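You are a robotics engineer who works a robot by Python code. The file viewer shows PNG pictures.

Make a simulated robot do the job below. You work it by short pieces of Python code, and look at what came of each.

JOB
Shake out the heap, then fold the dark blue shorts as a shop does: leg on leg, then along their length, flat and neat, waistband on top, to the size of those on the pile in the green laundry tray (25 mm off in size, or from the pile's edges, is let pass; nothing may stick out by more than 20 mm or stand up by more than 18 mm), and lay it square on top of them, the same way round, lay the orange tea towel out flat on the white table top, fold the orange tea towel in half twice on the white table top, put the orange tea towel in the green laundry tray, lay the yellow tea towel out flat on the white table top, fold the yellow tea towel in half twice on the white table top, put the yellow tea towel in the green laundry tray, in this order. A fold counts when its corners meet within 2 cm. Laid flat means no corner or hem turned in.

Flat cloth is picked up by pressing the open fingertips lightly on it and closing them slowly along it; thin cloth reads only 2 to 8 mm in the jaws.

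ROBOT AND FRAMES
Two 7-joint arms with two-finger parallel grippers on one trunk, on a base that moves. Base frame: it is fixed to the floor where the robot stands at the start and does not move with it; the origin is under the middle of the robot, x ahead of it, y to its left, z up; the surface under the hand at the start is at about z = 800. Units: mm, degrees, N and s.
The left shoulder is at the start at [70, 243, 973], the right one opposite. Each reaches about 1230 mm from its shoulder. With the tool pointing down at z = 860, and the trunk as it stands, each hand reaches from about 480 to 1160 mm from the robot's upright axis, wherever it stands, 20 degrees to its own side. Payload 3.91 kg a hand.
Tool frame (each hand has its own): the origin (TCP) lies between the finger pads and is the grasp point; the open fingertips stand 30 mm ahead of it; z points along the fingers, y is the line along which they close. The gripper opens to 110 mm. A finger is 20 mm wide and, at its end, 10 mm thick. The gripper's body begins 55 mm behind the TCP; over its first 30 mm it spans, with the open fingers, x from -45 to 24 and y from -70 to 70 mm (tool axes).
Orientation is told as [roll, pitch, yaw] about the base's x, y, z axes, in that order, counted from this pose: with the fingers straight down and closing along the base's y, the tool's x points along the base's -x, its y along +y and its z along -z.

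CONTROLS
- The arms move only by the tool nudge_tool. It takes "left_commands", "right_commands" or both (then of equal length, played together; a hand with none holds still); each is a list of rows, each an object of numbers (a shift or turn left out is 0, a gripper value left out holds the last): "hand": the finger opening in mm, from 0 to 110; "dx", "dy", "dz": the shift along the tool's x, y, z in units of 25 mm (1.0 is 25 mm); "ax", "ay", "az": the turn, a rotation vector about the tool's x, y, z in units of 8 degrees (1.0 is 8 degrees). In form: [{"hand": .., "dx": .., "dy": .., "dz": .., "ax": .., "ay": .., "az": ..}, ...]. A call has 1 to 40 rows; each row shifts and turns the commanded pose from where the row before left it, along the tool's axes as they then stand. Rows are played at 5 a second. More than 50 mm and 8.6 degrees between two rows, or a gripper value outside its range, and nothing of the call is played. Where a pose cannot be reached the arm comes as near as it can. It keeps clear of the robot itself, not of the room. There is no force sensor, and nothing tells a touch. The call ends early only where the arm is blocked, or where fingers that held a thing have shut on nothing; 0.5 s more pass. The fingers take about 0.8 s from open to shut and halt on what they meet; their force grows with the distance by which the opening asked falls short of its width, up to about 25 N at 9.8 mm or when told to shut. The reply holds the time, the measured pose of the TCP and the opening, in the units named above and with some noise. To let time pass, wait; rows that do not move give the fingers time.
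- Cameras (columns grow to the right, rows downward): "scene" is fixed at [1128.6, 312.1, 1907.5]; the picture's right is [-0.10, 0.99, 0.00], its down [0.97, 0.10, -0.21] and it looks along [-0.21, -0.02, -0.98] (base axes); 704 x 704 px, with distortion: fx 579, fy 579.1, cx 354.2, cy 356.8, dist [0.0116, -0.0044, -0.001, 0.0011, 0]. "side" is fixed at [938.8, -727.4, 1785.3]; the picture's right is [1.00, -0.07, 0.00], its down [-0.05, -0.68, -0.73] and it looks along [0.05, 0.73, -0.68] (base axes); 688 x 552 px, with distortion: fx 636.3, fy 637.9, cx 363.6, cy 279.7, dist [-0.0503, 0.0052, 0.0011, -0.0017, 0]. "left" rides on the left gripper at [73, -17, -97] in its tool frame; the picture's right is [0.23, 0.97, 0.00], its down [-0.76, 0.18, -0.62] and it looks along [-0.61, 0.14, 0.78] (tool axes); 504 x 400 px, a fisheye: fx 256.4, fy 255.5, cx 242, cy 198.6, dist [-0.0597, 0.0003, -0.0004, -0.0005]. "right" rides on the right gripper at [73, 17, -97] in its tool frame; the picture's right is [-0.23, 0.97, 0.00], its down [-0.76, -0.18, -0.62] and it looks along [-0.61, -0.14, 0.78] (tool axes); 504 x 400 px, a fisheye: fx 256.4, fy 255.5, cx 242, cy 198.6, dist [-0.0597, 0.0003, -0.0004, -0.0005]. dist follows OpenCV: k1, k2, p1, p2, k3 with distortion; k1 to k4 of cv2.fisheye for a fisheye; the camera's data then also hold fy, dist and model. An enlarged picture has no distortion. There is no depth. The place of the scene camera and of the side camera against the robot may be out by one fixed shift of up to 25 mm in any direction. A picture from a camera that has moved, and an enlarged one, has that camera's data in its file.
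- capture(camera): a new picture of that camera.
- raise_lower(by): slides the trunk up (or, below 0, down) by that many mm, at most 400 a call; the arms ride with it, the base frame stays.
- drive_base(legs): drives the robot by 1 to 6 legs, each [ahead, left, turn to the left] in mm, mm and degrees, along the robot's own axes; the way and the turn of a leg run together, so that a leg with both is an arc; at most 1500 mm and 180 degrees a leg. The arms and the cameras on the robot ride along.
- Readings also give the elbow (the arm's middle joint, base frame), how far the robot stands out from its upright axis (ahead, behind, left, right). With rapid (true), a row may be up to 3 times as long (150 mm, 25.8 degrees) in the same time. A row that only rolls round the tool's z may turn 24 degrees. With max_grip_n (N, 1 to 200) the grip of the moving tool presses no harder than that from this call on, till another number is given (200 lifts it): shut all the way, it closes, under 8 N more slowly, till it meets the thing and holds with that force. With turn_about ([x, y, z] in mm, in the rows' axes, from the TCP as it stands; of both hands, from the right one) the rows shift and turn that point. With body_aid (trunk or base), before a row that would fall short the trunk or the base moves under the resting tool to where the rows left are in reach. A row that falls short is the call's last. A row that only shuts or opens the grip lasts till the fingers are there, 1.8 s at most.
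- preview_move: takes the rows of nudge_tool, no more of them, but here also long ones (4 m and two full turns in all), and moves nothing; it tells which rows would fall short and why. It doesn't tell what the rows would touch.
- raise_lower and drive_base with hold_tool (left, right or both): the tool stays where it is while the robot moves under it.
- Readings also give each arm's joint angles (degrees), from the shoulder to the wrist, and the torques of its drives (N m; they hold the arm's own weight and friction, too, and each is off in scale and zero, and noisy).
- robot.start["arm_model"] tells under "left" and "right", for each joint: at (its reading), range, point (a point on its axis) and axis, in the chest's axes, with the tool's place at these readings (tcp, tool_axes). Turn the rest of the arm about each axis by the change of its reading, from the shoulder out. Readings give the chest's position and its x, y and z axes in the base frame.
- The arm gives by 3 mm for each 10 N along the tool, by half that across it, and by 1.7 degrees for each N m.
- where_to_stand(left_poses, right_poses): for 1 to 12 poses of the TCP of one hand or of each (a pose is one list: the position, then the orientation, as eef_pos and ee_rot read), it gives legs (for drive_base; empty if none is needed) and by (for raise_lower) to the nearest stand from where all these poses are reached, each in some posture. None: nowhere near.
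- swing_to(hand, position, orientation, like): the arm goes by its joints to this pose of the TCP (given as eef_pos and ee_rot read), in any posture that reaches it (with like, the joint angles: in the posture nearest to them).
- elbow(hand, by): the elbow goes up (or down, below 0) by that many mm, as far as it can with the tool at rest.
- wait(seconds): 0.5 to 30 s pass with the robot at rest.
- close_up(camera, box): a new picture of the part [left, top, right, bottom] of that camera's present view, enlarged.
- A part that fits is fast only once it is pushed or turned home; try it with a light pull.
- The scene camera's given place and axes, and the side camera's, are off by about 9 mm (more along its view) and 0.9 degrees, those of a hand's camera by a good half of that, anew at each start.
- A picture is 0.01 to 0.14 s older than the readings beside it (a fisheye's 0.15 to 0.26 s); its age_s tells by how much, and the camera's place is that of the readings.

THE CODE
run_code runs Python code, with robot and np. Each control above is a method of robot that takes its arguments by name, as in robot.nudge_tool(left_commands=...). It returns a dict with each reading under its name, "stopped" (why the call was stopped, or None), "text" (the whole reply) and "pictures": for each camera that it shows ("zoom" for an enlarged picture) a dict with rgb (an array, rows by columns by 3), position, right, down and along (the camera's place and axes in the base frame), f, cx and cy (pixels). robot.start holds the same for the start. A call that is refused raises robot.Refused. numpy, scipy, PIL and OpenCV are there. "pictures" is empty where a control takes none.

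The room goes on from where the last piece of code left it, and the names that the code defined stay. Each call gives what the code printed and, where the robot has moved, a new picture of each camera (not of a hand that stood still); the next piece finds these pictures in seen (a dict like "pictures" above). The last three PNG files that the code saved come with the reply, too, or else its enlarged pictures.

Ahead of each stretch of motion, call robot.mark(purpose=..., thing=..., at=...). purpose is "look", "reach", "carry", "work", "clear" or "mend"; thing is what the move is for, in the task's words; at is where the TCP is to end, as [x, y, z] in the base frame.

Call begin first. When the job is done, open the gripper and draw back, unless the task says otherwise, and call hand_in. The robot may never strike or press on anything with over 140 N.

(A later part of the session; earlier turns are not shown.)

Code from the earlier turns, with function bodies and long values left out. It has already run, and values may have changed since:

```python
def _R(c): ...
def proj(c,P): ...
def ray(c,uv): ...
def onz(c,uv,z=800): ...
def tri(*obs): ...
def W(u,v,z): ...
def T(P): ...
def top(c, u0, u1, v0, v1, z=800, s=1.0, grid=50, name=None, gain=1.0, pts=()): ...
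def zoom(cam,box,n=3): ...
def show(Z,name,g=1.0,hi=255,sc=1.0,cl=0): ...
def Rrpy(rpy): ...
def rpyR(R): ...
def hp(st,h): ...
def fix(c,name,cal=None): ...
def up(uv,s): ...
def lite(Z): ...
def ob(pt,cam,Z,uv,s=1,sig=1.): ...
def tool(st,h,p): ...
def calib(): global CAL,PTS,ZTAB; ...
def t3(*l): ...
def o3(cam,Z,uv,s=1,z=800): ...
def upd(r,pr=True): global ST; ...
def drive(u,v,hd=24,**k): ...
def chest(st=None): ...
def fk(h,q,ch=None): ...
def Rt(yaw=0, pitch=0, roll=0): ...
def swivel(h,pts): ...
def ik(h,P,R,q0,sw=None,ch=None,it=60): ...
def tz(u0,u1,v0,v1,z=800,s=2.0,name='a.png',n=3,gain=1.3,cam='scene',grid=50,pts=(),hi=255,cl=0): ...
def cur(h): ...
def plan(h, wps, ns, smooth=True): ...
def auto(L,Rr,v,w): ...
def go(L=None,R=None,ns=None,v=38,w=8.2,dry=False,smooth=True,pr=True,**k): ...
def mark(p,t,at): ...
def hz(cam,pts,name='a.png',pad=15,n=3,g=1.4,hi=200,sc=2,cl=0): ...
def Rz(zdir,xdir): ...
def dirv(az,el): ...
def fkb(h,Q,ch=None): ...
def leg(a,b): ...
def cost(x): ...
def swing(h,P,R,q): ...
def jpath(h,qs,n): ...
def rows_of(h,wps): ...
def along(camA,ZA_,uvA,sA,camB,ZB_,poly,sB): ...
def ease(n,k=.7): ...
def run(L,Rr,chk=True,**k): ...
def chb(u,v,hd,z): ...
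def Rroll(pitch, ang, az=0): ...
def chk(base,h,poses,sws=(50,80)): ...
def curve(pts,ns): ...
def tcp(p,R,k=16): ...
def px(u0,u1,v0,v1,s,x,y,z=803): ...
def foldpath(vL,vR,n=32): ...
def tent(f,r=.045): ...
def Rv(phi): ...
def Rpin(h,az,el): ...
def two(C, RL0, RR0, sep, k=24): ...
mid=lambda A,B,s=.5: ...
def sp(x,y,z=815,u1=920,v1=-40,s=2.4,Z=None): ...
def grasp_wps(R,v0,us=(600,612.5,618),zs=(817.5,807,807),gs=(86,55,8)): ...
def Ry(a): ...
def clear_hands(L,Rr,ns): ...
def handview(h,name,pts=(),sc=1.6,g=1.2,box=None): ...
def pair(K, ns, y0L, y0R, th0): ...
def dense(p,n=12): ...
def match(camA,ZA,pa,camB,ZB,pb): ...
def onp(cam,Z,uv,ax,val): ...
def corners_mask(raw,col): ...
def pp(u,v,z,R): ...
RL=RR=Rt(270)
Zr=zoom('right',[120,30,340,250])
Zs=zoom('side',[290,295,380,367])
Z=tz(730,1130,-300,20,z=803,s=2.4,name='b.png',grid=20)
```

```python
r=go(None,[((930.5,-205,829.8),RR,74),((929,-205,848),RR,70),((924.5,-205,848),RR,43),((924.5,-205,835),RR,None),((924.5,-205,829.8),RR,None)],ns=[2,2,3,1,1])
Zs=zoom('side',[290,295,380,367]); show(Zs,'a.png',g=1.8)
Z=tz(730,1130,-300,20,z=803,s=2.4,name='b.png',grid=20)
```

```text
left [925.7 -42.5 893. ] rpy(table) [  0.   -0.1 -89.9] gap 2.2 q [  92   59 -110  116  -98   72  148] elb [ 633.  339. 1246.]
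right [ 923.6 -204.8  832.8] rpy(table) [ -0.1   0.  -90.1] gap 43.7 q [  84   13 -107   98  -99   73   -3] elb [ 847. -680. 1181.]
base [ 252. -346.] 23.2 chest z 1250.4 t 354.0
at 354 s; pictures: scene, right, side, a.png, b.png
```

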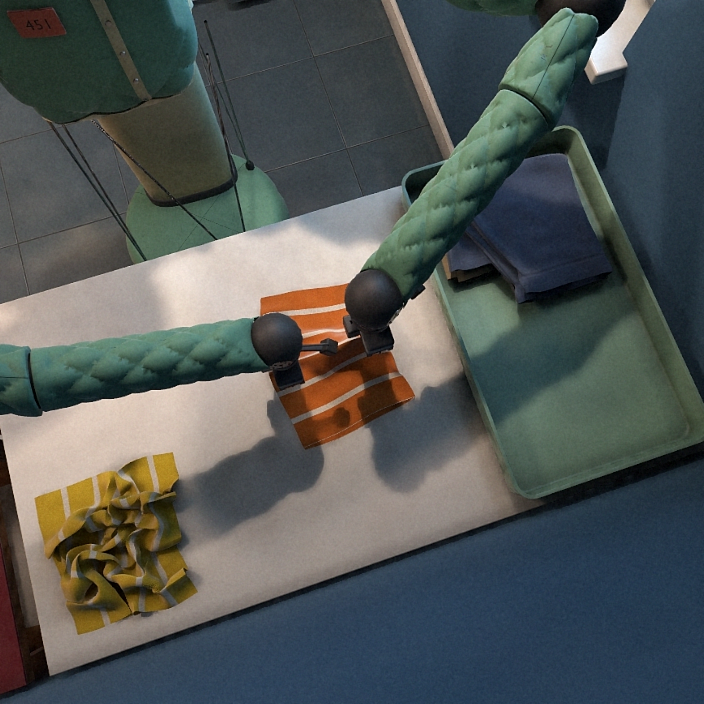

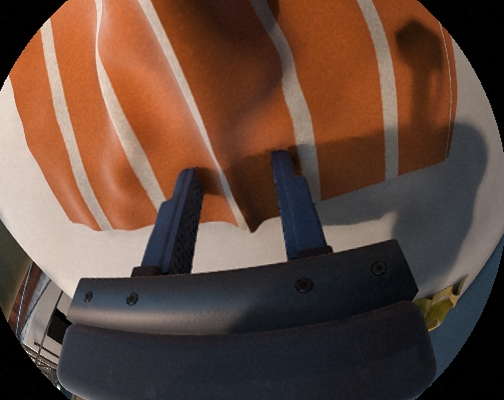

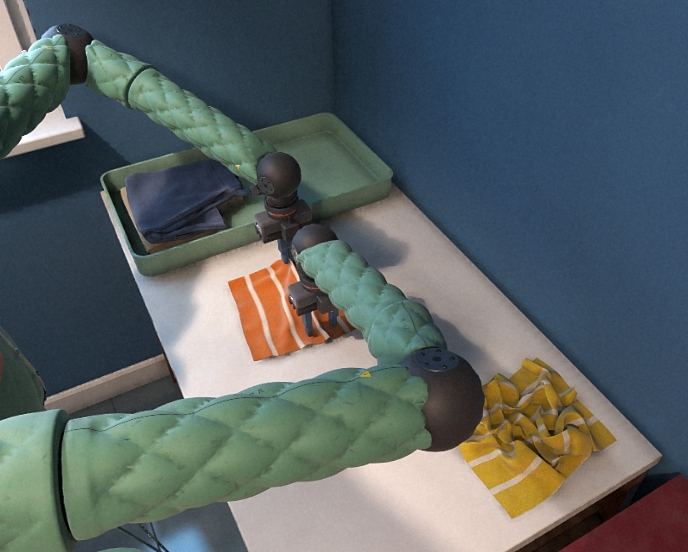

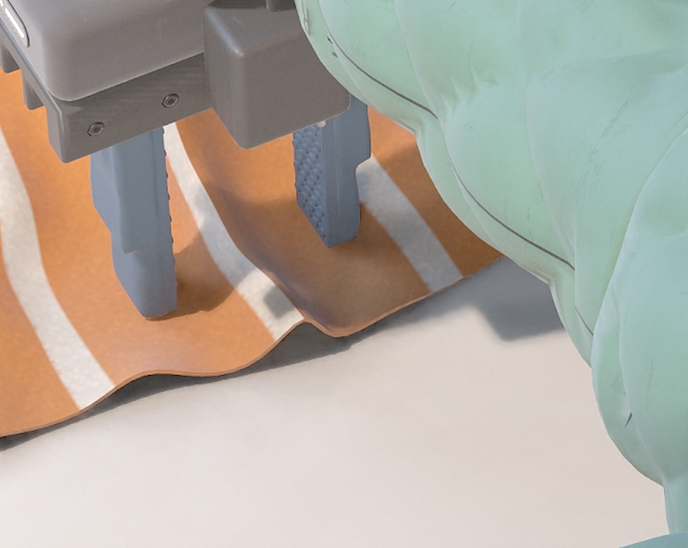

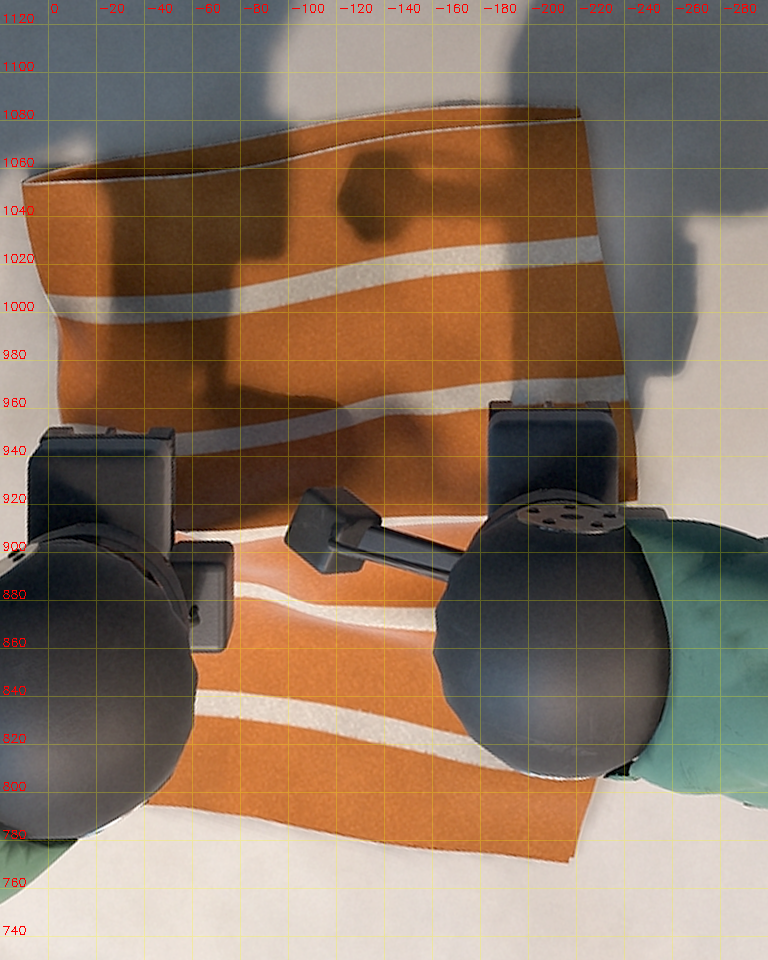

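```python
mark('work','orange tea towel',(924,-205,831))
r=go(None,[(None,None,0)],ns=[8])
Zs=zoom('side',[290,295,380,367]); show(Zs,'a.png',g=1.8)
Z=tz(730,1130,-300,20,z=803,s=2.4,name='b.png',grid=20)
```

```text
left [925.9 -42.4 892.8] rpy(table) [  0.   -0.2 -89.9] gap 2.2 q [  92   59 -110  116  -98   72  148] elb [ 633.  339. 1246.]
right [ 924.  -204.7  833.2] rpy(table) [  0.1  -0.1 -89.9] gap 8.9 q [  84   12 -107   98  -99   72   -3] elb [ 849. -679. 1186.]
base [ 252. -346.] 23.2 chest z 1249.9 t 361.9
at 362 s; pictures: scene, right, side, a.png, b.png
```

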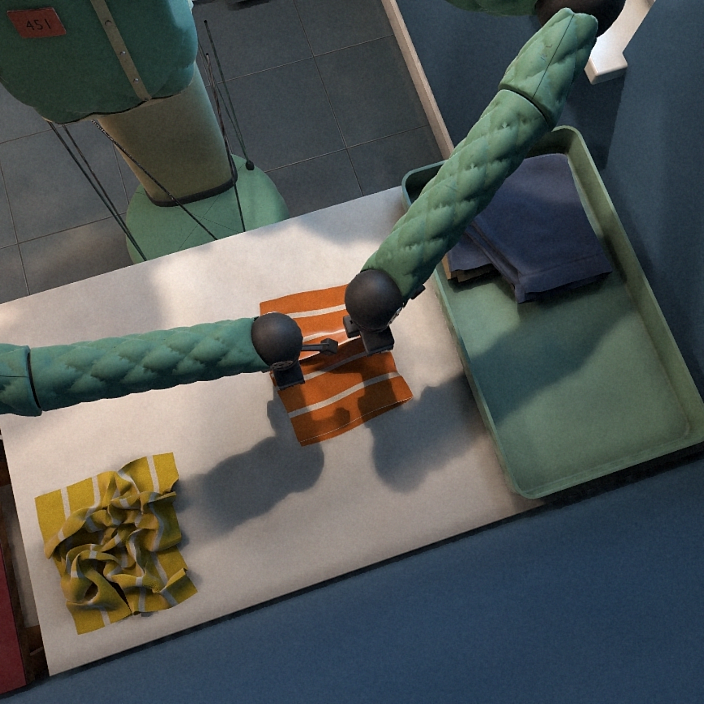

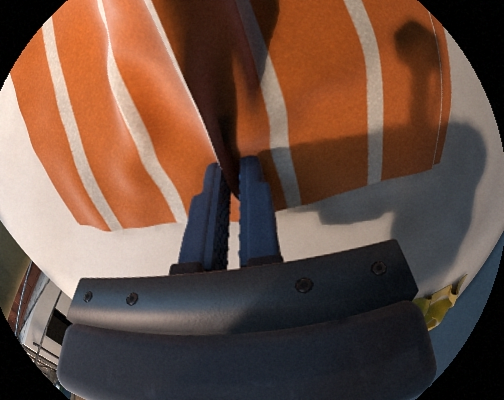

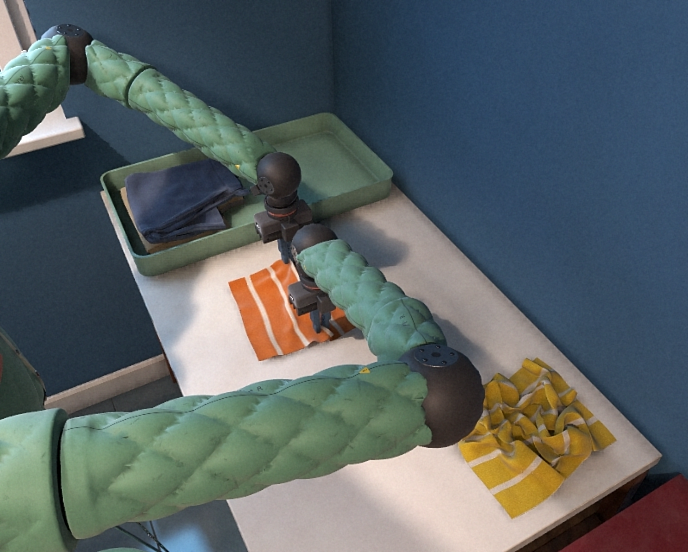

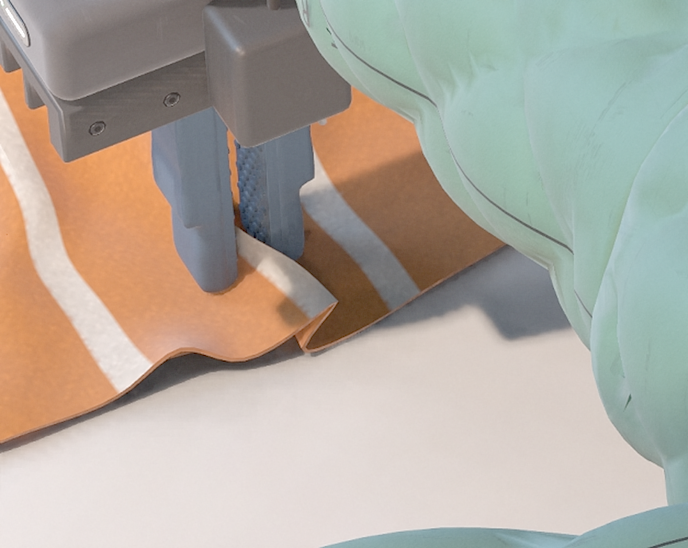

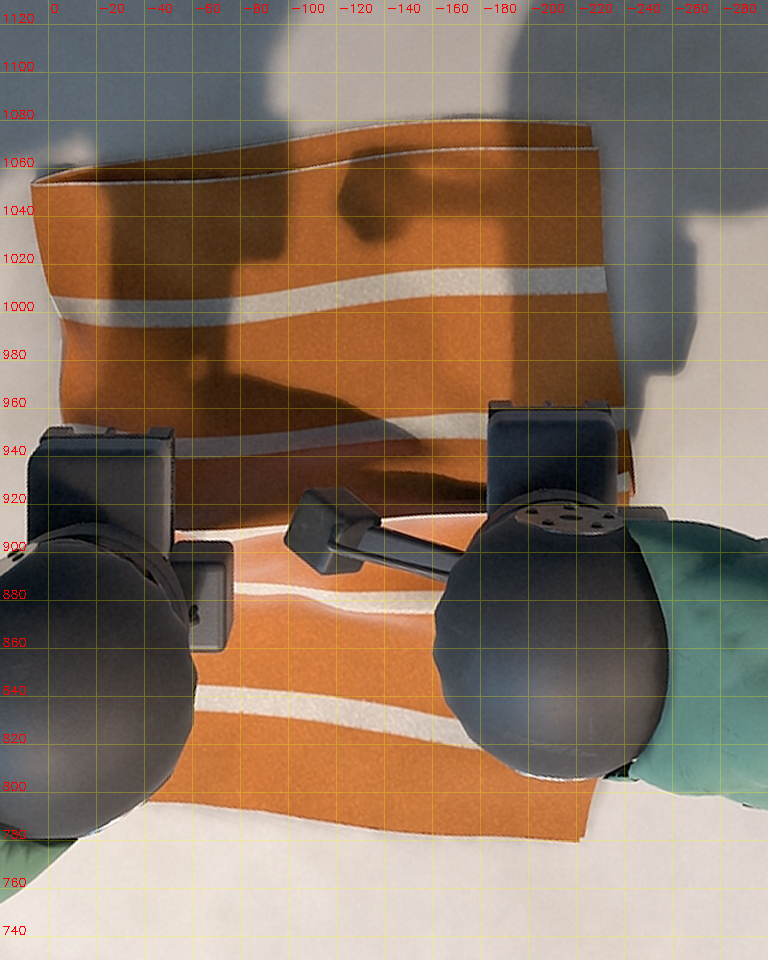

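```python
mark('work','orange tea towel',(925,-212,893))
e=ease(5)
Rr=[((925,-205-7*s,830+45*s),RR,None) for s in e]
r=run(None,Rr)
Zs=zoom('side',[260,270,380,366]); show(Zs,'a.png',g=1.8)
Z=tz(730,1130,-300,20,z=803,s=2.4,name='b.png',grid=20)
```

```text
right max row 12.6 0.0
left [926.  -42.2 892.9] rpy(table) [  0.   -0.1 -89.9] gap 2.2 q [  92   60 -110  116  -98   72  148] elb [ 633.  339. 1246.]
right [ 924.  -212.3  876. ] rpy(table) [  0.1  -0.2 -89.9] gap 2.2 q [  87   14 -105  100  -97   75   -3] elb [ 849. -692. 1210.]
base [ 252. -346.] 23.2 chest z 1249.9 t 363.2
at 363 s; pictures: scene, right, side, a.png, b.png
```

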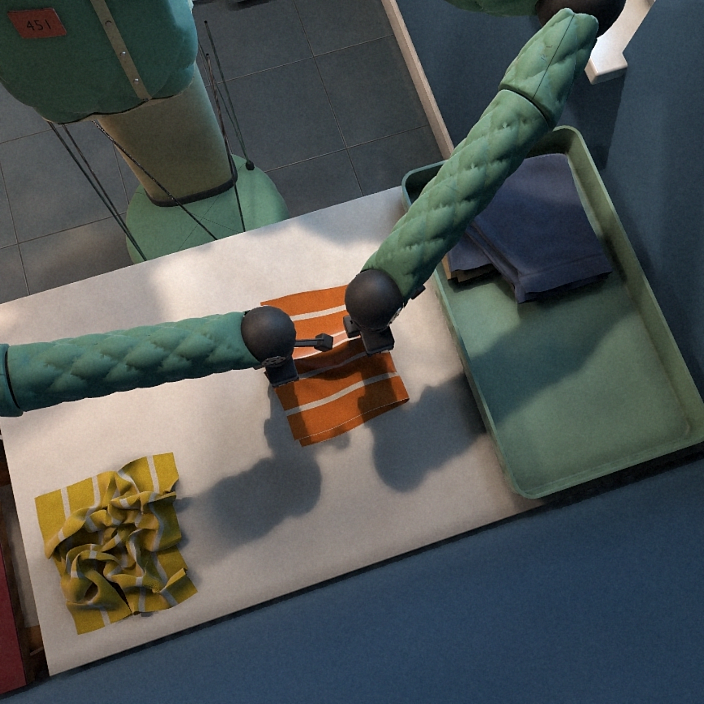

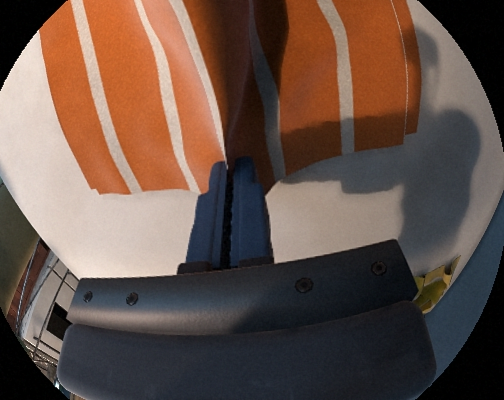

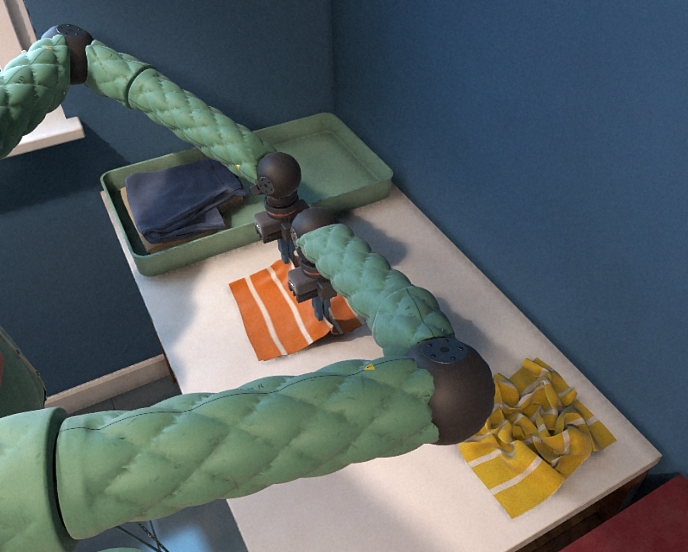

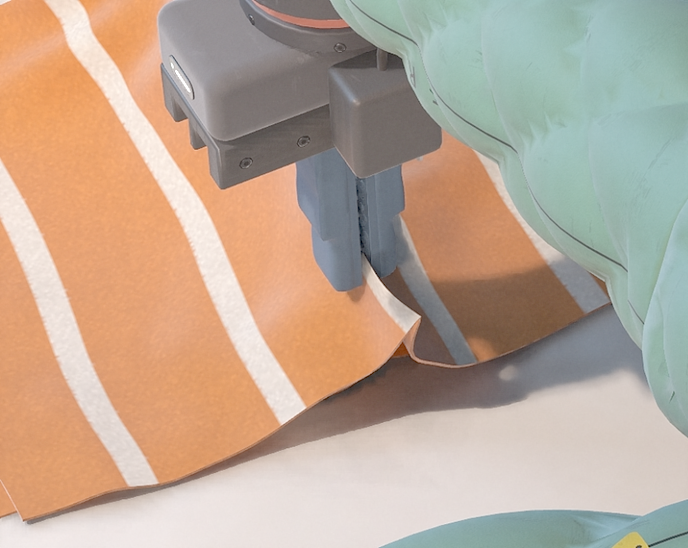

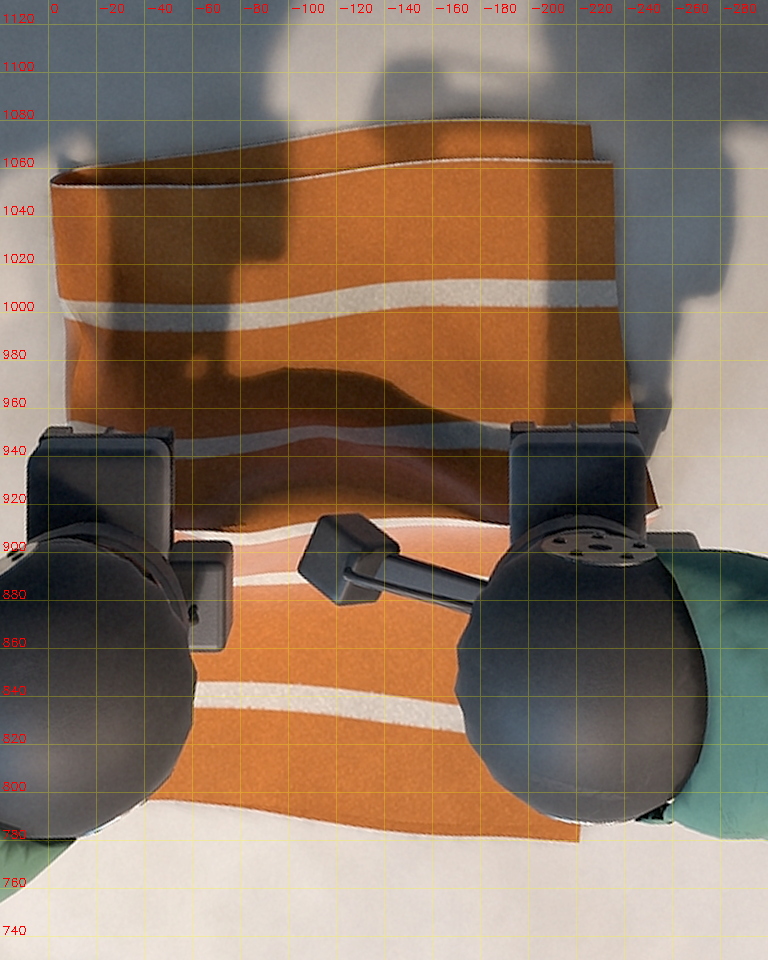

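```python
mark('mend','orange tea towel',(926,-205,831))
r=go(None,[((925.5,-207,862),RR,None),((925.5,-206,858),RR,54),((926,-205,836),RR,None),((926,-205,829.8),RR,None),((926,-205,829.8),RR,106),((926,-205,842),RR,104)],ns=[2,3,2,1,6,1])
Zs=zoom('side',[270,290,380,378]); show(Zs,'a.png',g=1.8)
Z=tz(730,1130,-300,20,z=803,s=2.4,name='b.png',grid=20)
cr=fix(robot.capture(camera='right')['pictures']['right'],'right'); top(cr,860,990,-270,-140,z=803,s=5,grid=10,name='c.png')
```

```text
left [926.  -42.3 893.1] rpy(table) [  0.   -0.1 -89.9] gap 2.2 q [  92   60 -110  116  -98   72  148] elb [ 633.  339. 1246.]
right [ 924.5 -204.8  843.1] rpy(table) [ -0.1  -0.2 -89.9] gap 102.9 q [  84   13 -106   98  -99   73   -3] elb [ 848. -681. 1189.]
base [ 252. -346.] 23.2 chest z 1249.9 t 367.2
at 367 s; pictures: scene, right, side, a.png, b.png, c.png
```

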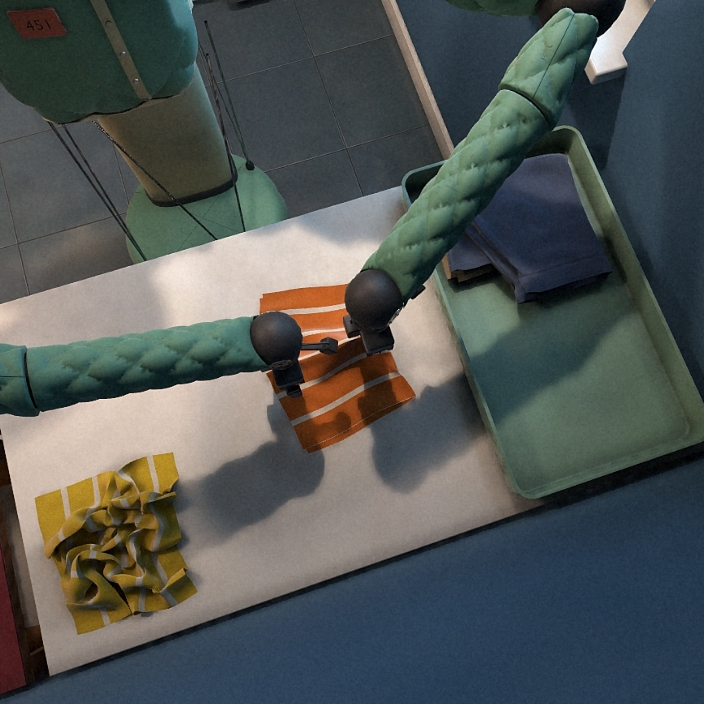

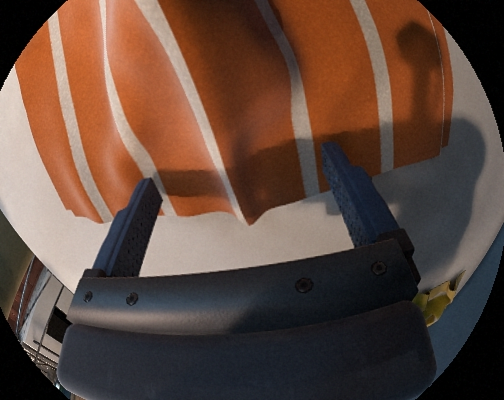

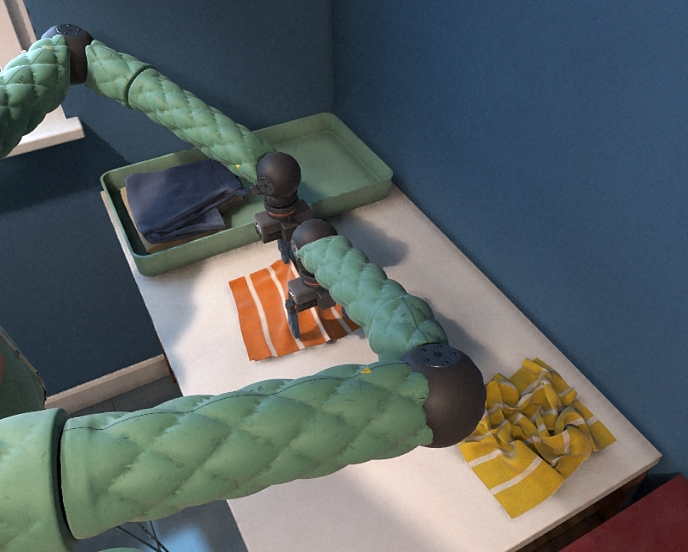

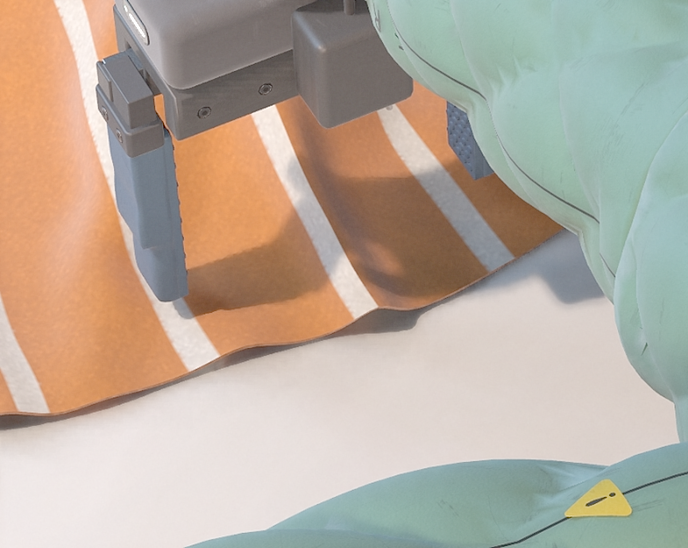

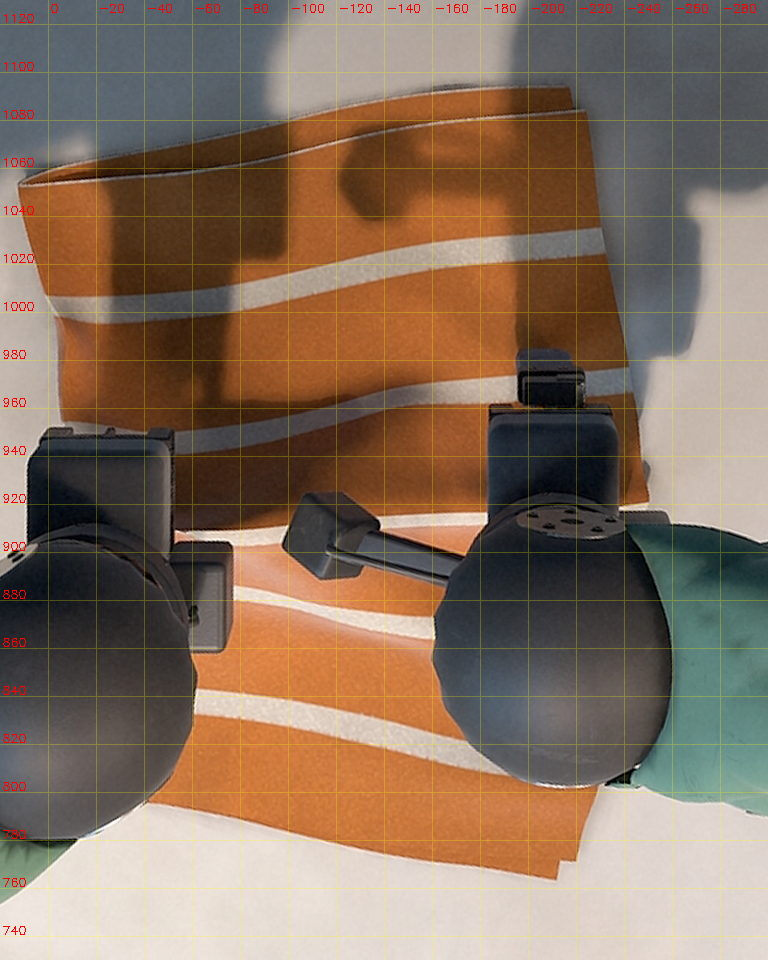

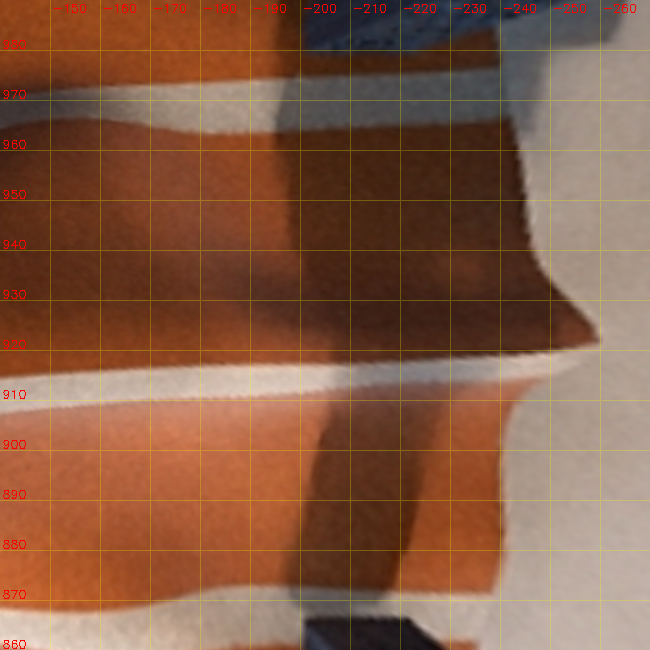

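```python
mark('work','orange tea towel',(928,-203,831))
r=go(None,[((928,-203,842),RR,69),((928,-203,834),RR,None),((928,-203,829.4),RR,None)],ns=[3,1,1])
r=go(None,[(None,None,24)],ns=[9])
Zs=zoom('side',[290,295,380,367]); show(Zs,'a.png',g=1.8)
Z=tz(730,1130,-300,20,z=803,s=2.4,name='b.png',grid=20)
```

```text
left [925.7 -42.4 893. ] rpy(table) [  0.   -0.1 -89.9] gap 2.2 q [  92   59 -110  116  -98   72  148] elb [ 633.  339. 1246.]
right [ 926.8 -203.   832.6] rpy(table) [  0.    0.2 -89.9] gap 68.8 q [  84   12 -107   97  -99   73   -4] elb [ 848. -679. 1181.]
base [ 252. -346.] 23.2 chest z 1250.1 t 368.8
left [926.1 -42.1 892.8] rpy(table) [  0.   -0.2 -89.9] gap 2.2 q [  92   59 -110  116  -98   72  148] elb [ 634.  338. 1246.]
right [ 926.7 -202.3  832.6] rpy(table) [  0.   -0.2 -89.9] gap 22.9 q [  84   12 -107   97  -99   73   -4] elb [ 849. -678. 1182.]
base [ 252. -346.] 23.2 chest z 1249.9 t 376.9
at 377 s; pictures: scene, right, side, a.png, b.png
```

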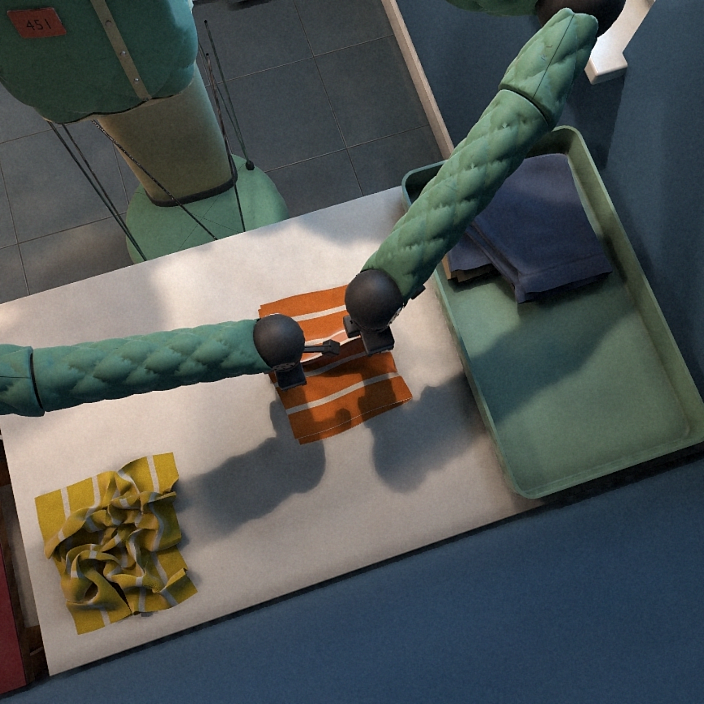

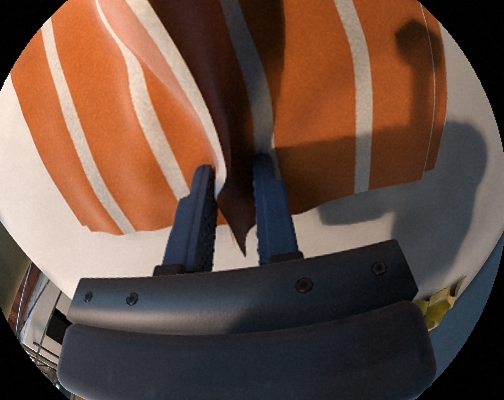

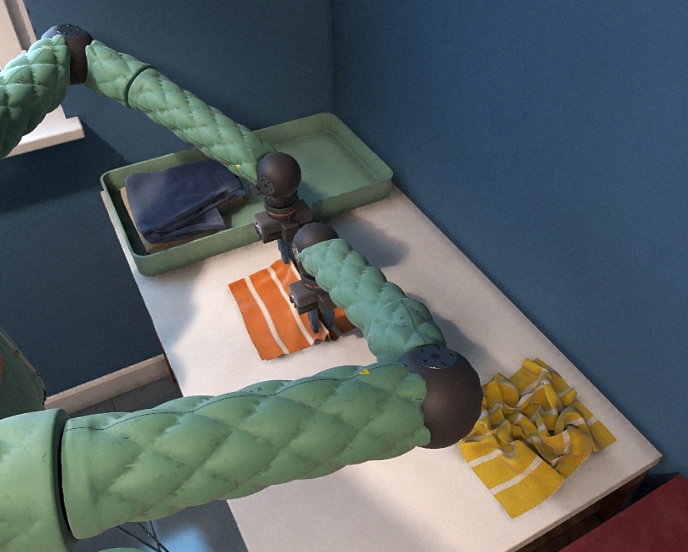

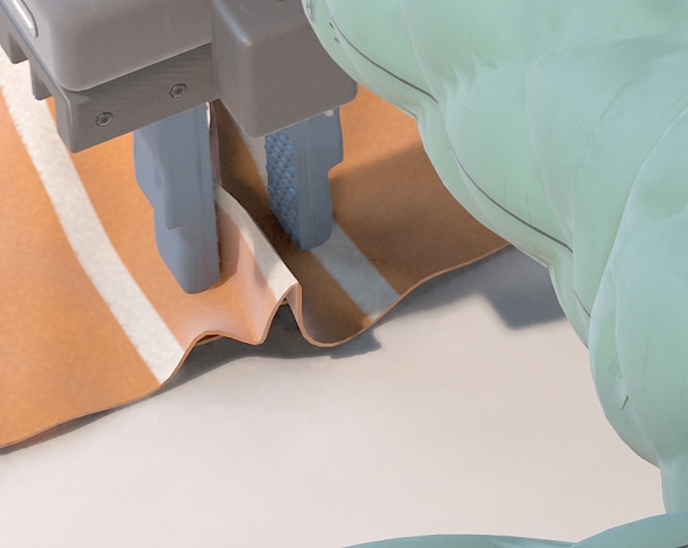

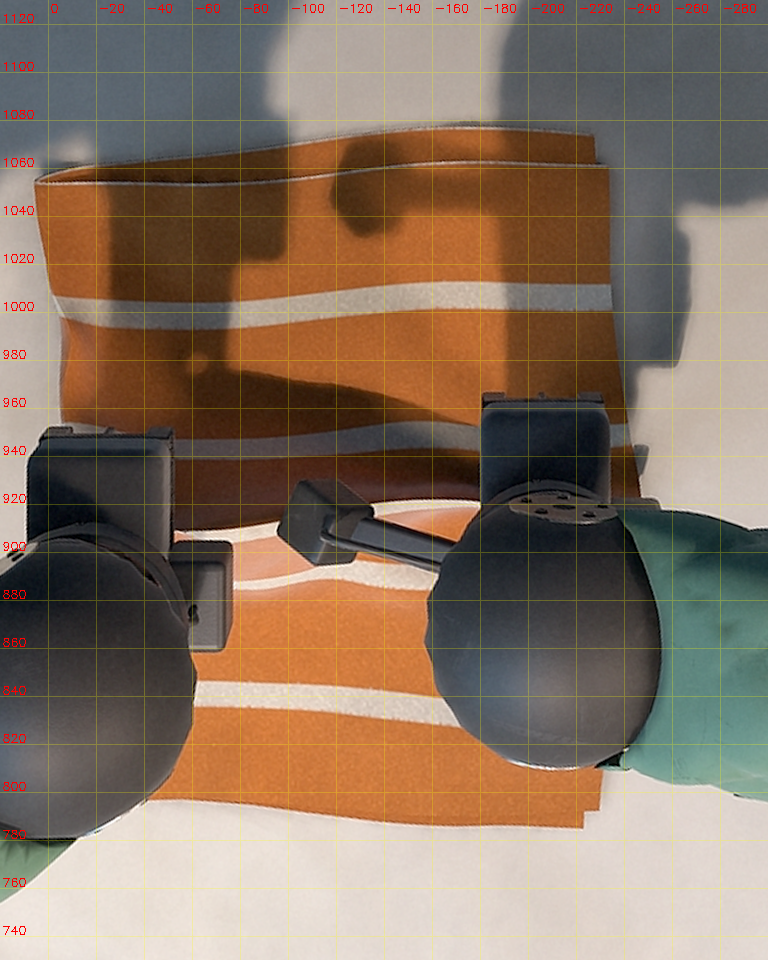

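```python
r=go(None,[((927,-203,835),RR,20),(None,None,0)],ns=[1,4])
Zs=zoom('side',[290,295,380,367]); show(Zs,'a.png',g=1.8)
Z=tz(730,1130,-300,20,z=803,s=2.4,name='b.png',grid=20)
```

```text
left [926.  -41.9 892.7] rpy(table) [  0.   -0.1 -89.9] gap 2.2 q [  92   60 -110  116  -98   72  148] elb [ 633.  339. 1246.]
right [ 925.7 -202.2  836. ] rpy(table) [  0.   -0.1 -89.9] gap 3.3 q [  84   12 -106   97  -99   73   -4] elb [ 848. -679. 1183.]
base [ 252. -346.] 23.2 chest z 1249.9 t 383.5
at 383 s; pictures: scene, right, side, a.png, b.png
```

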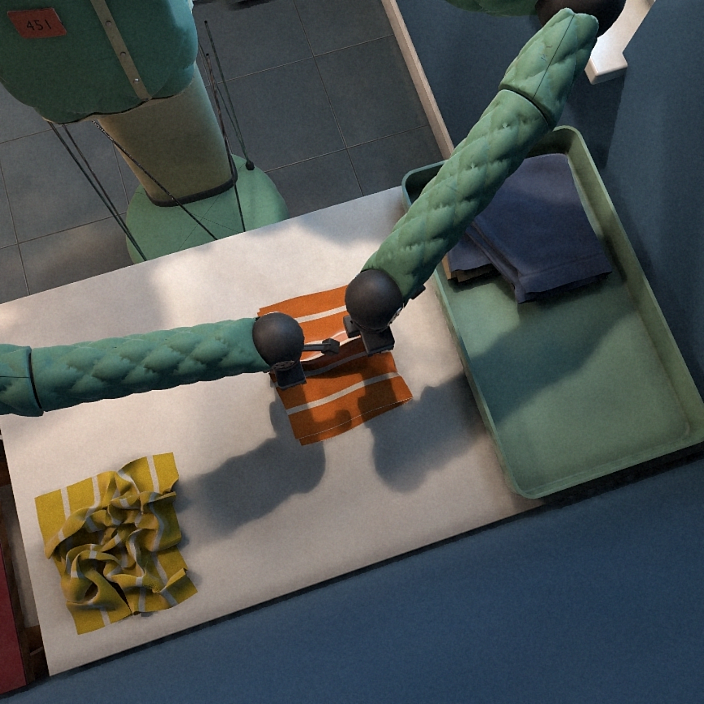

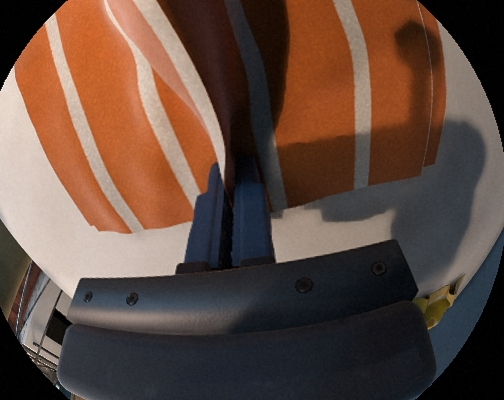

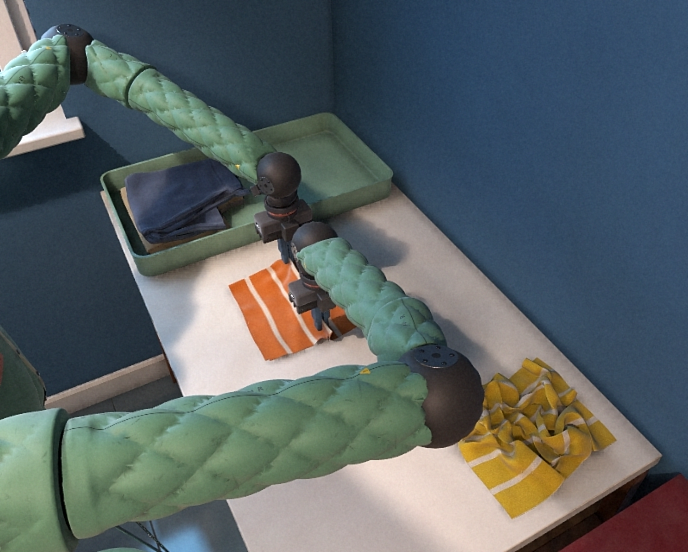

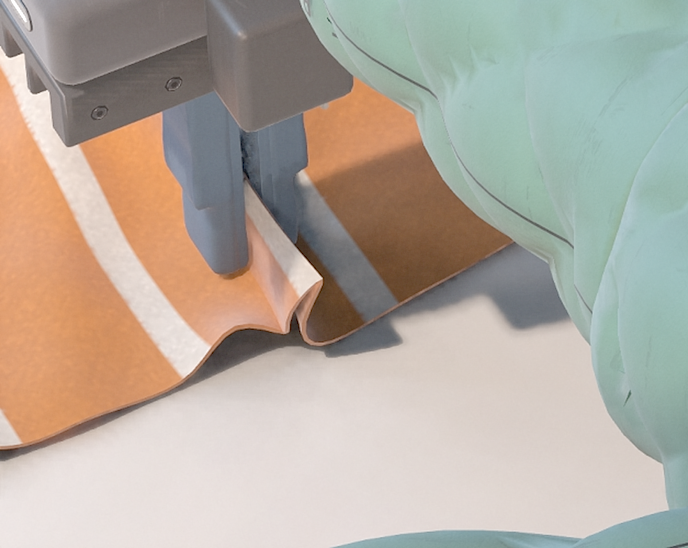

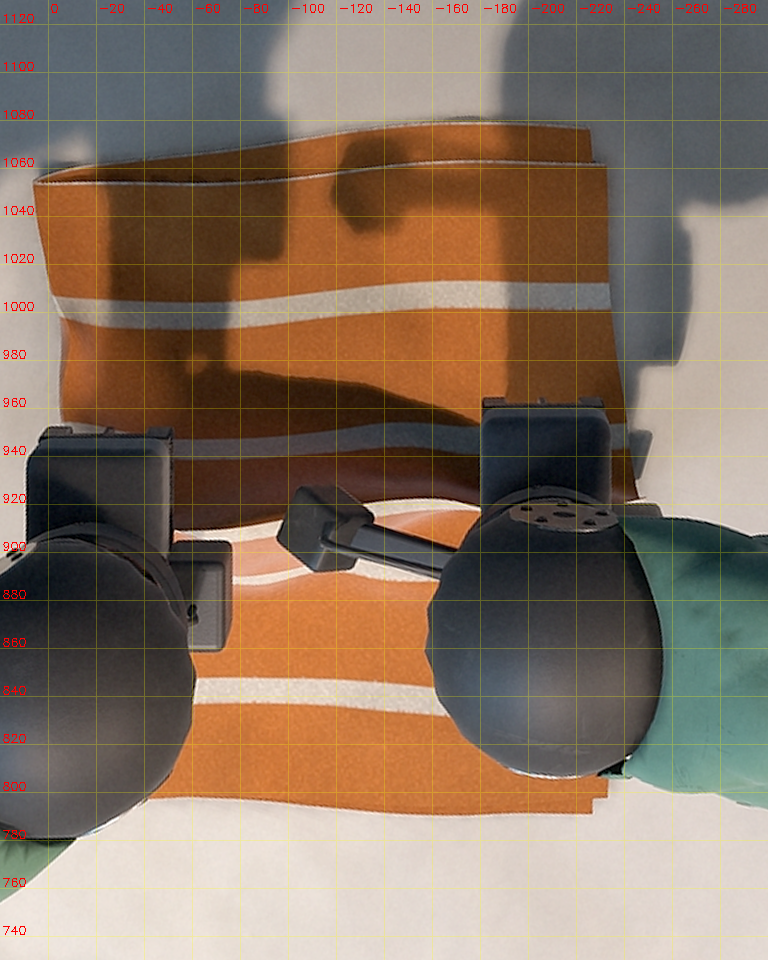

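```python
mark('mend','orange tea towel',(927,-203,831))
r=go(None,[((927.5,-203,829.4),RR,None),((927.5,-203,829.4),RR,72)],ns=[1,8])
Zs=zoom('side',[290,295,380,367]); show(Zs,'a.png',g=1.8)
Z=tz(730,1130,-300,20,z=803,s=2.4,name='b.png',grid=20)
cr=fix(robot.capture(camera='right')['pictures']['right'],'right'); top(cr,860,990,-270,-140,z=803,s=5,grid=10,name='c.png')
```

```text
left [926.  -42.2 892.7] rpy(table) [  0.   -0.1 -89.9] gap 2.2 q [  92   59 -110  116  -98   72  148] elb [ 633.  339. 1246.]
right [ 926.3 -202.3  832.6] rpy(table) [  0.    0.  -89.9] gap 71.8 q [  84   12 -107   97  -99   73   -4] elb [ 849. -678. 1181.]
base [ 252. -346.] 23.2 chest z 1249.9 t 385.9
at 386 s; pictures: scene, right, side, a.png, b.png, c.png
```

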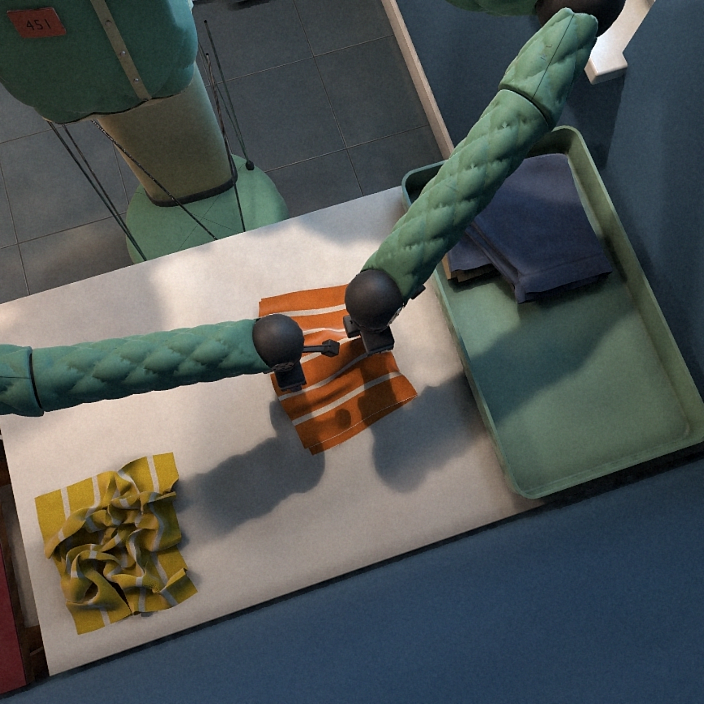

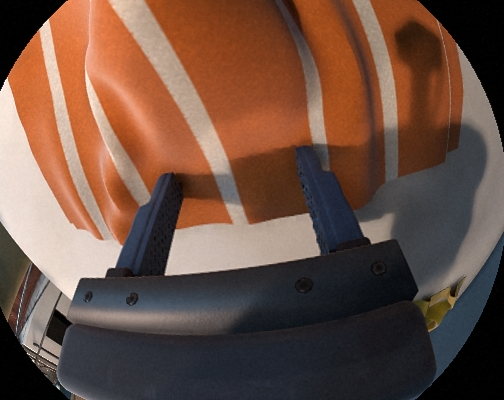

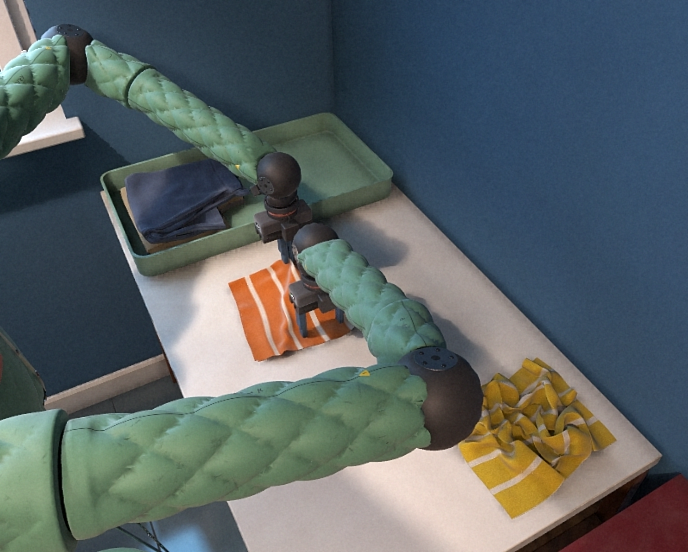

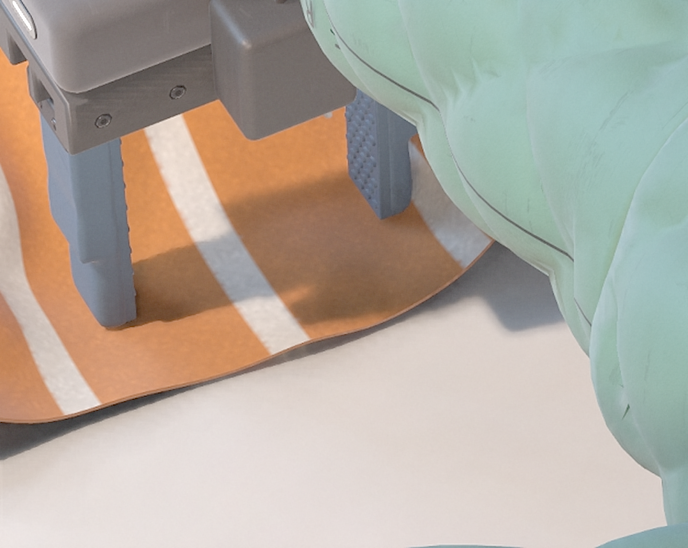

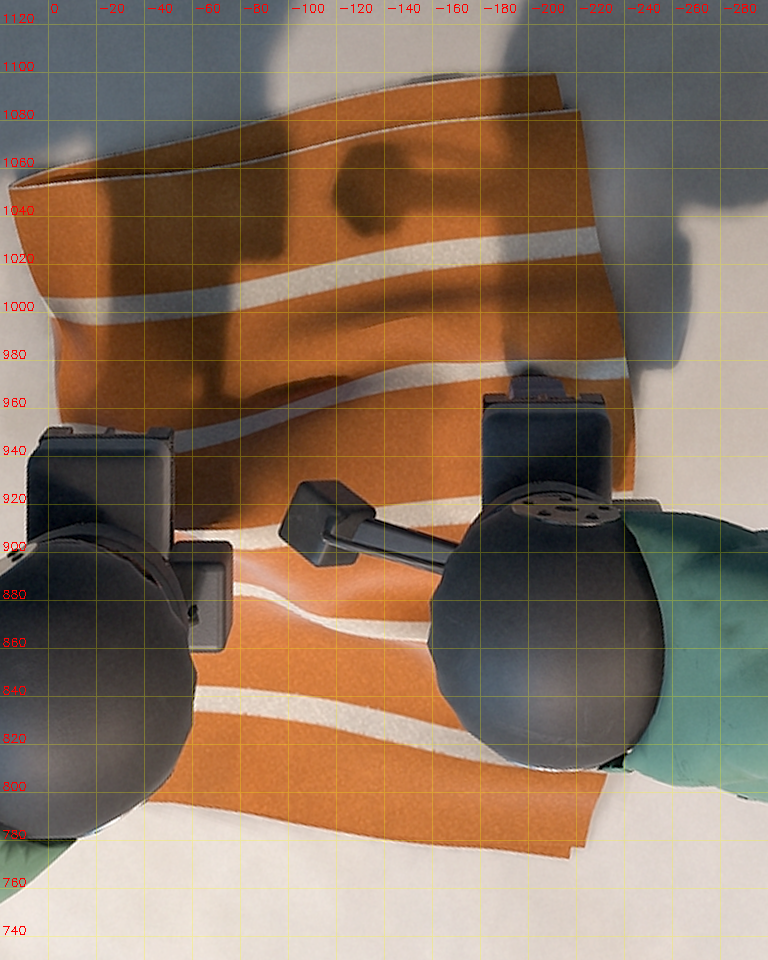

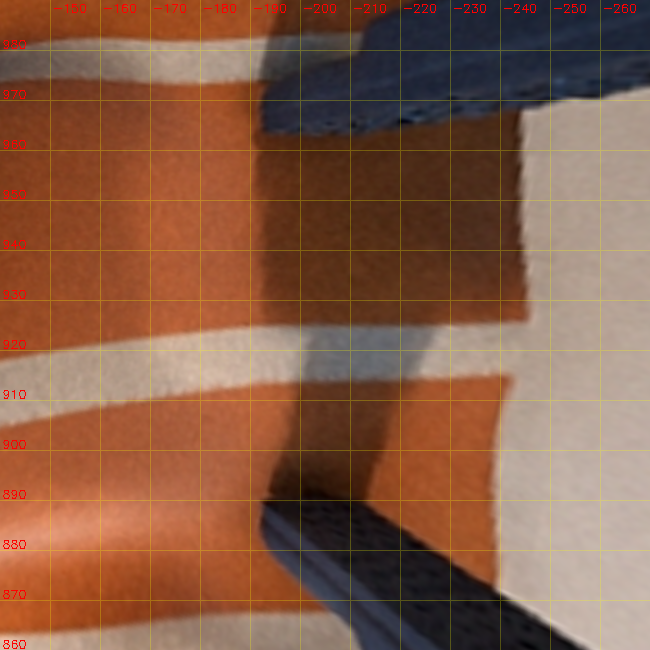

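```python
mark('work','orange tea towel',(927,-203,831))
r=go(None,[(None,None,0)],ns=[12])
Zs=zoom('side',[290,295,380,367]); show(Zs,'a.png',g=1.8)
Z=tz(730,1130,-300,20,z=803,s=2.4,name='b.png',grid=20)
```

```text
left [926.  -42.  892.8] rpy(table) [  0.   -0.1 -89.9] gap 2.2 q [  92   59 -110  116  -98   72  148] elb [ 633.  339. 1245.]
right [ 926.1 -202.3  832.6] rpy(table) [ -0.1  -0.  -89.9] gap 3.7 q [  84   12 -107   97  -99   72   -4] elb [ 849. -677. 1184.]
base [ 252. -346.] 23.2 chest z 1249.5 t 390.4
at 390 s; pictures: scene, right, side, a.png, b.png
```

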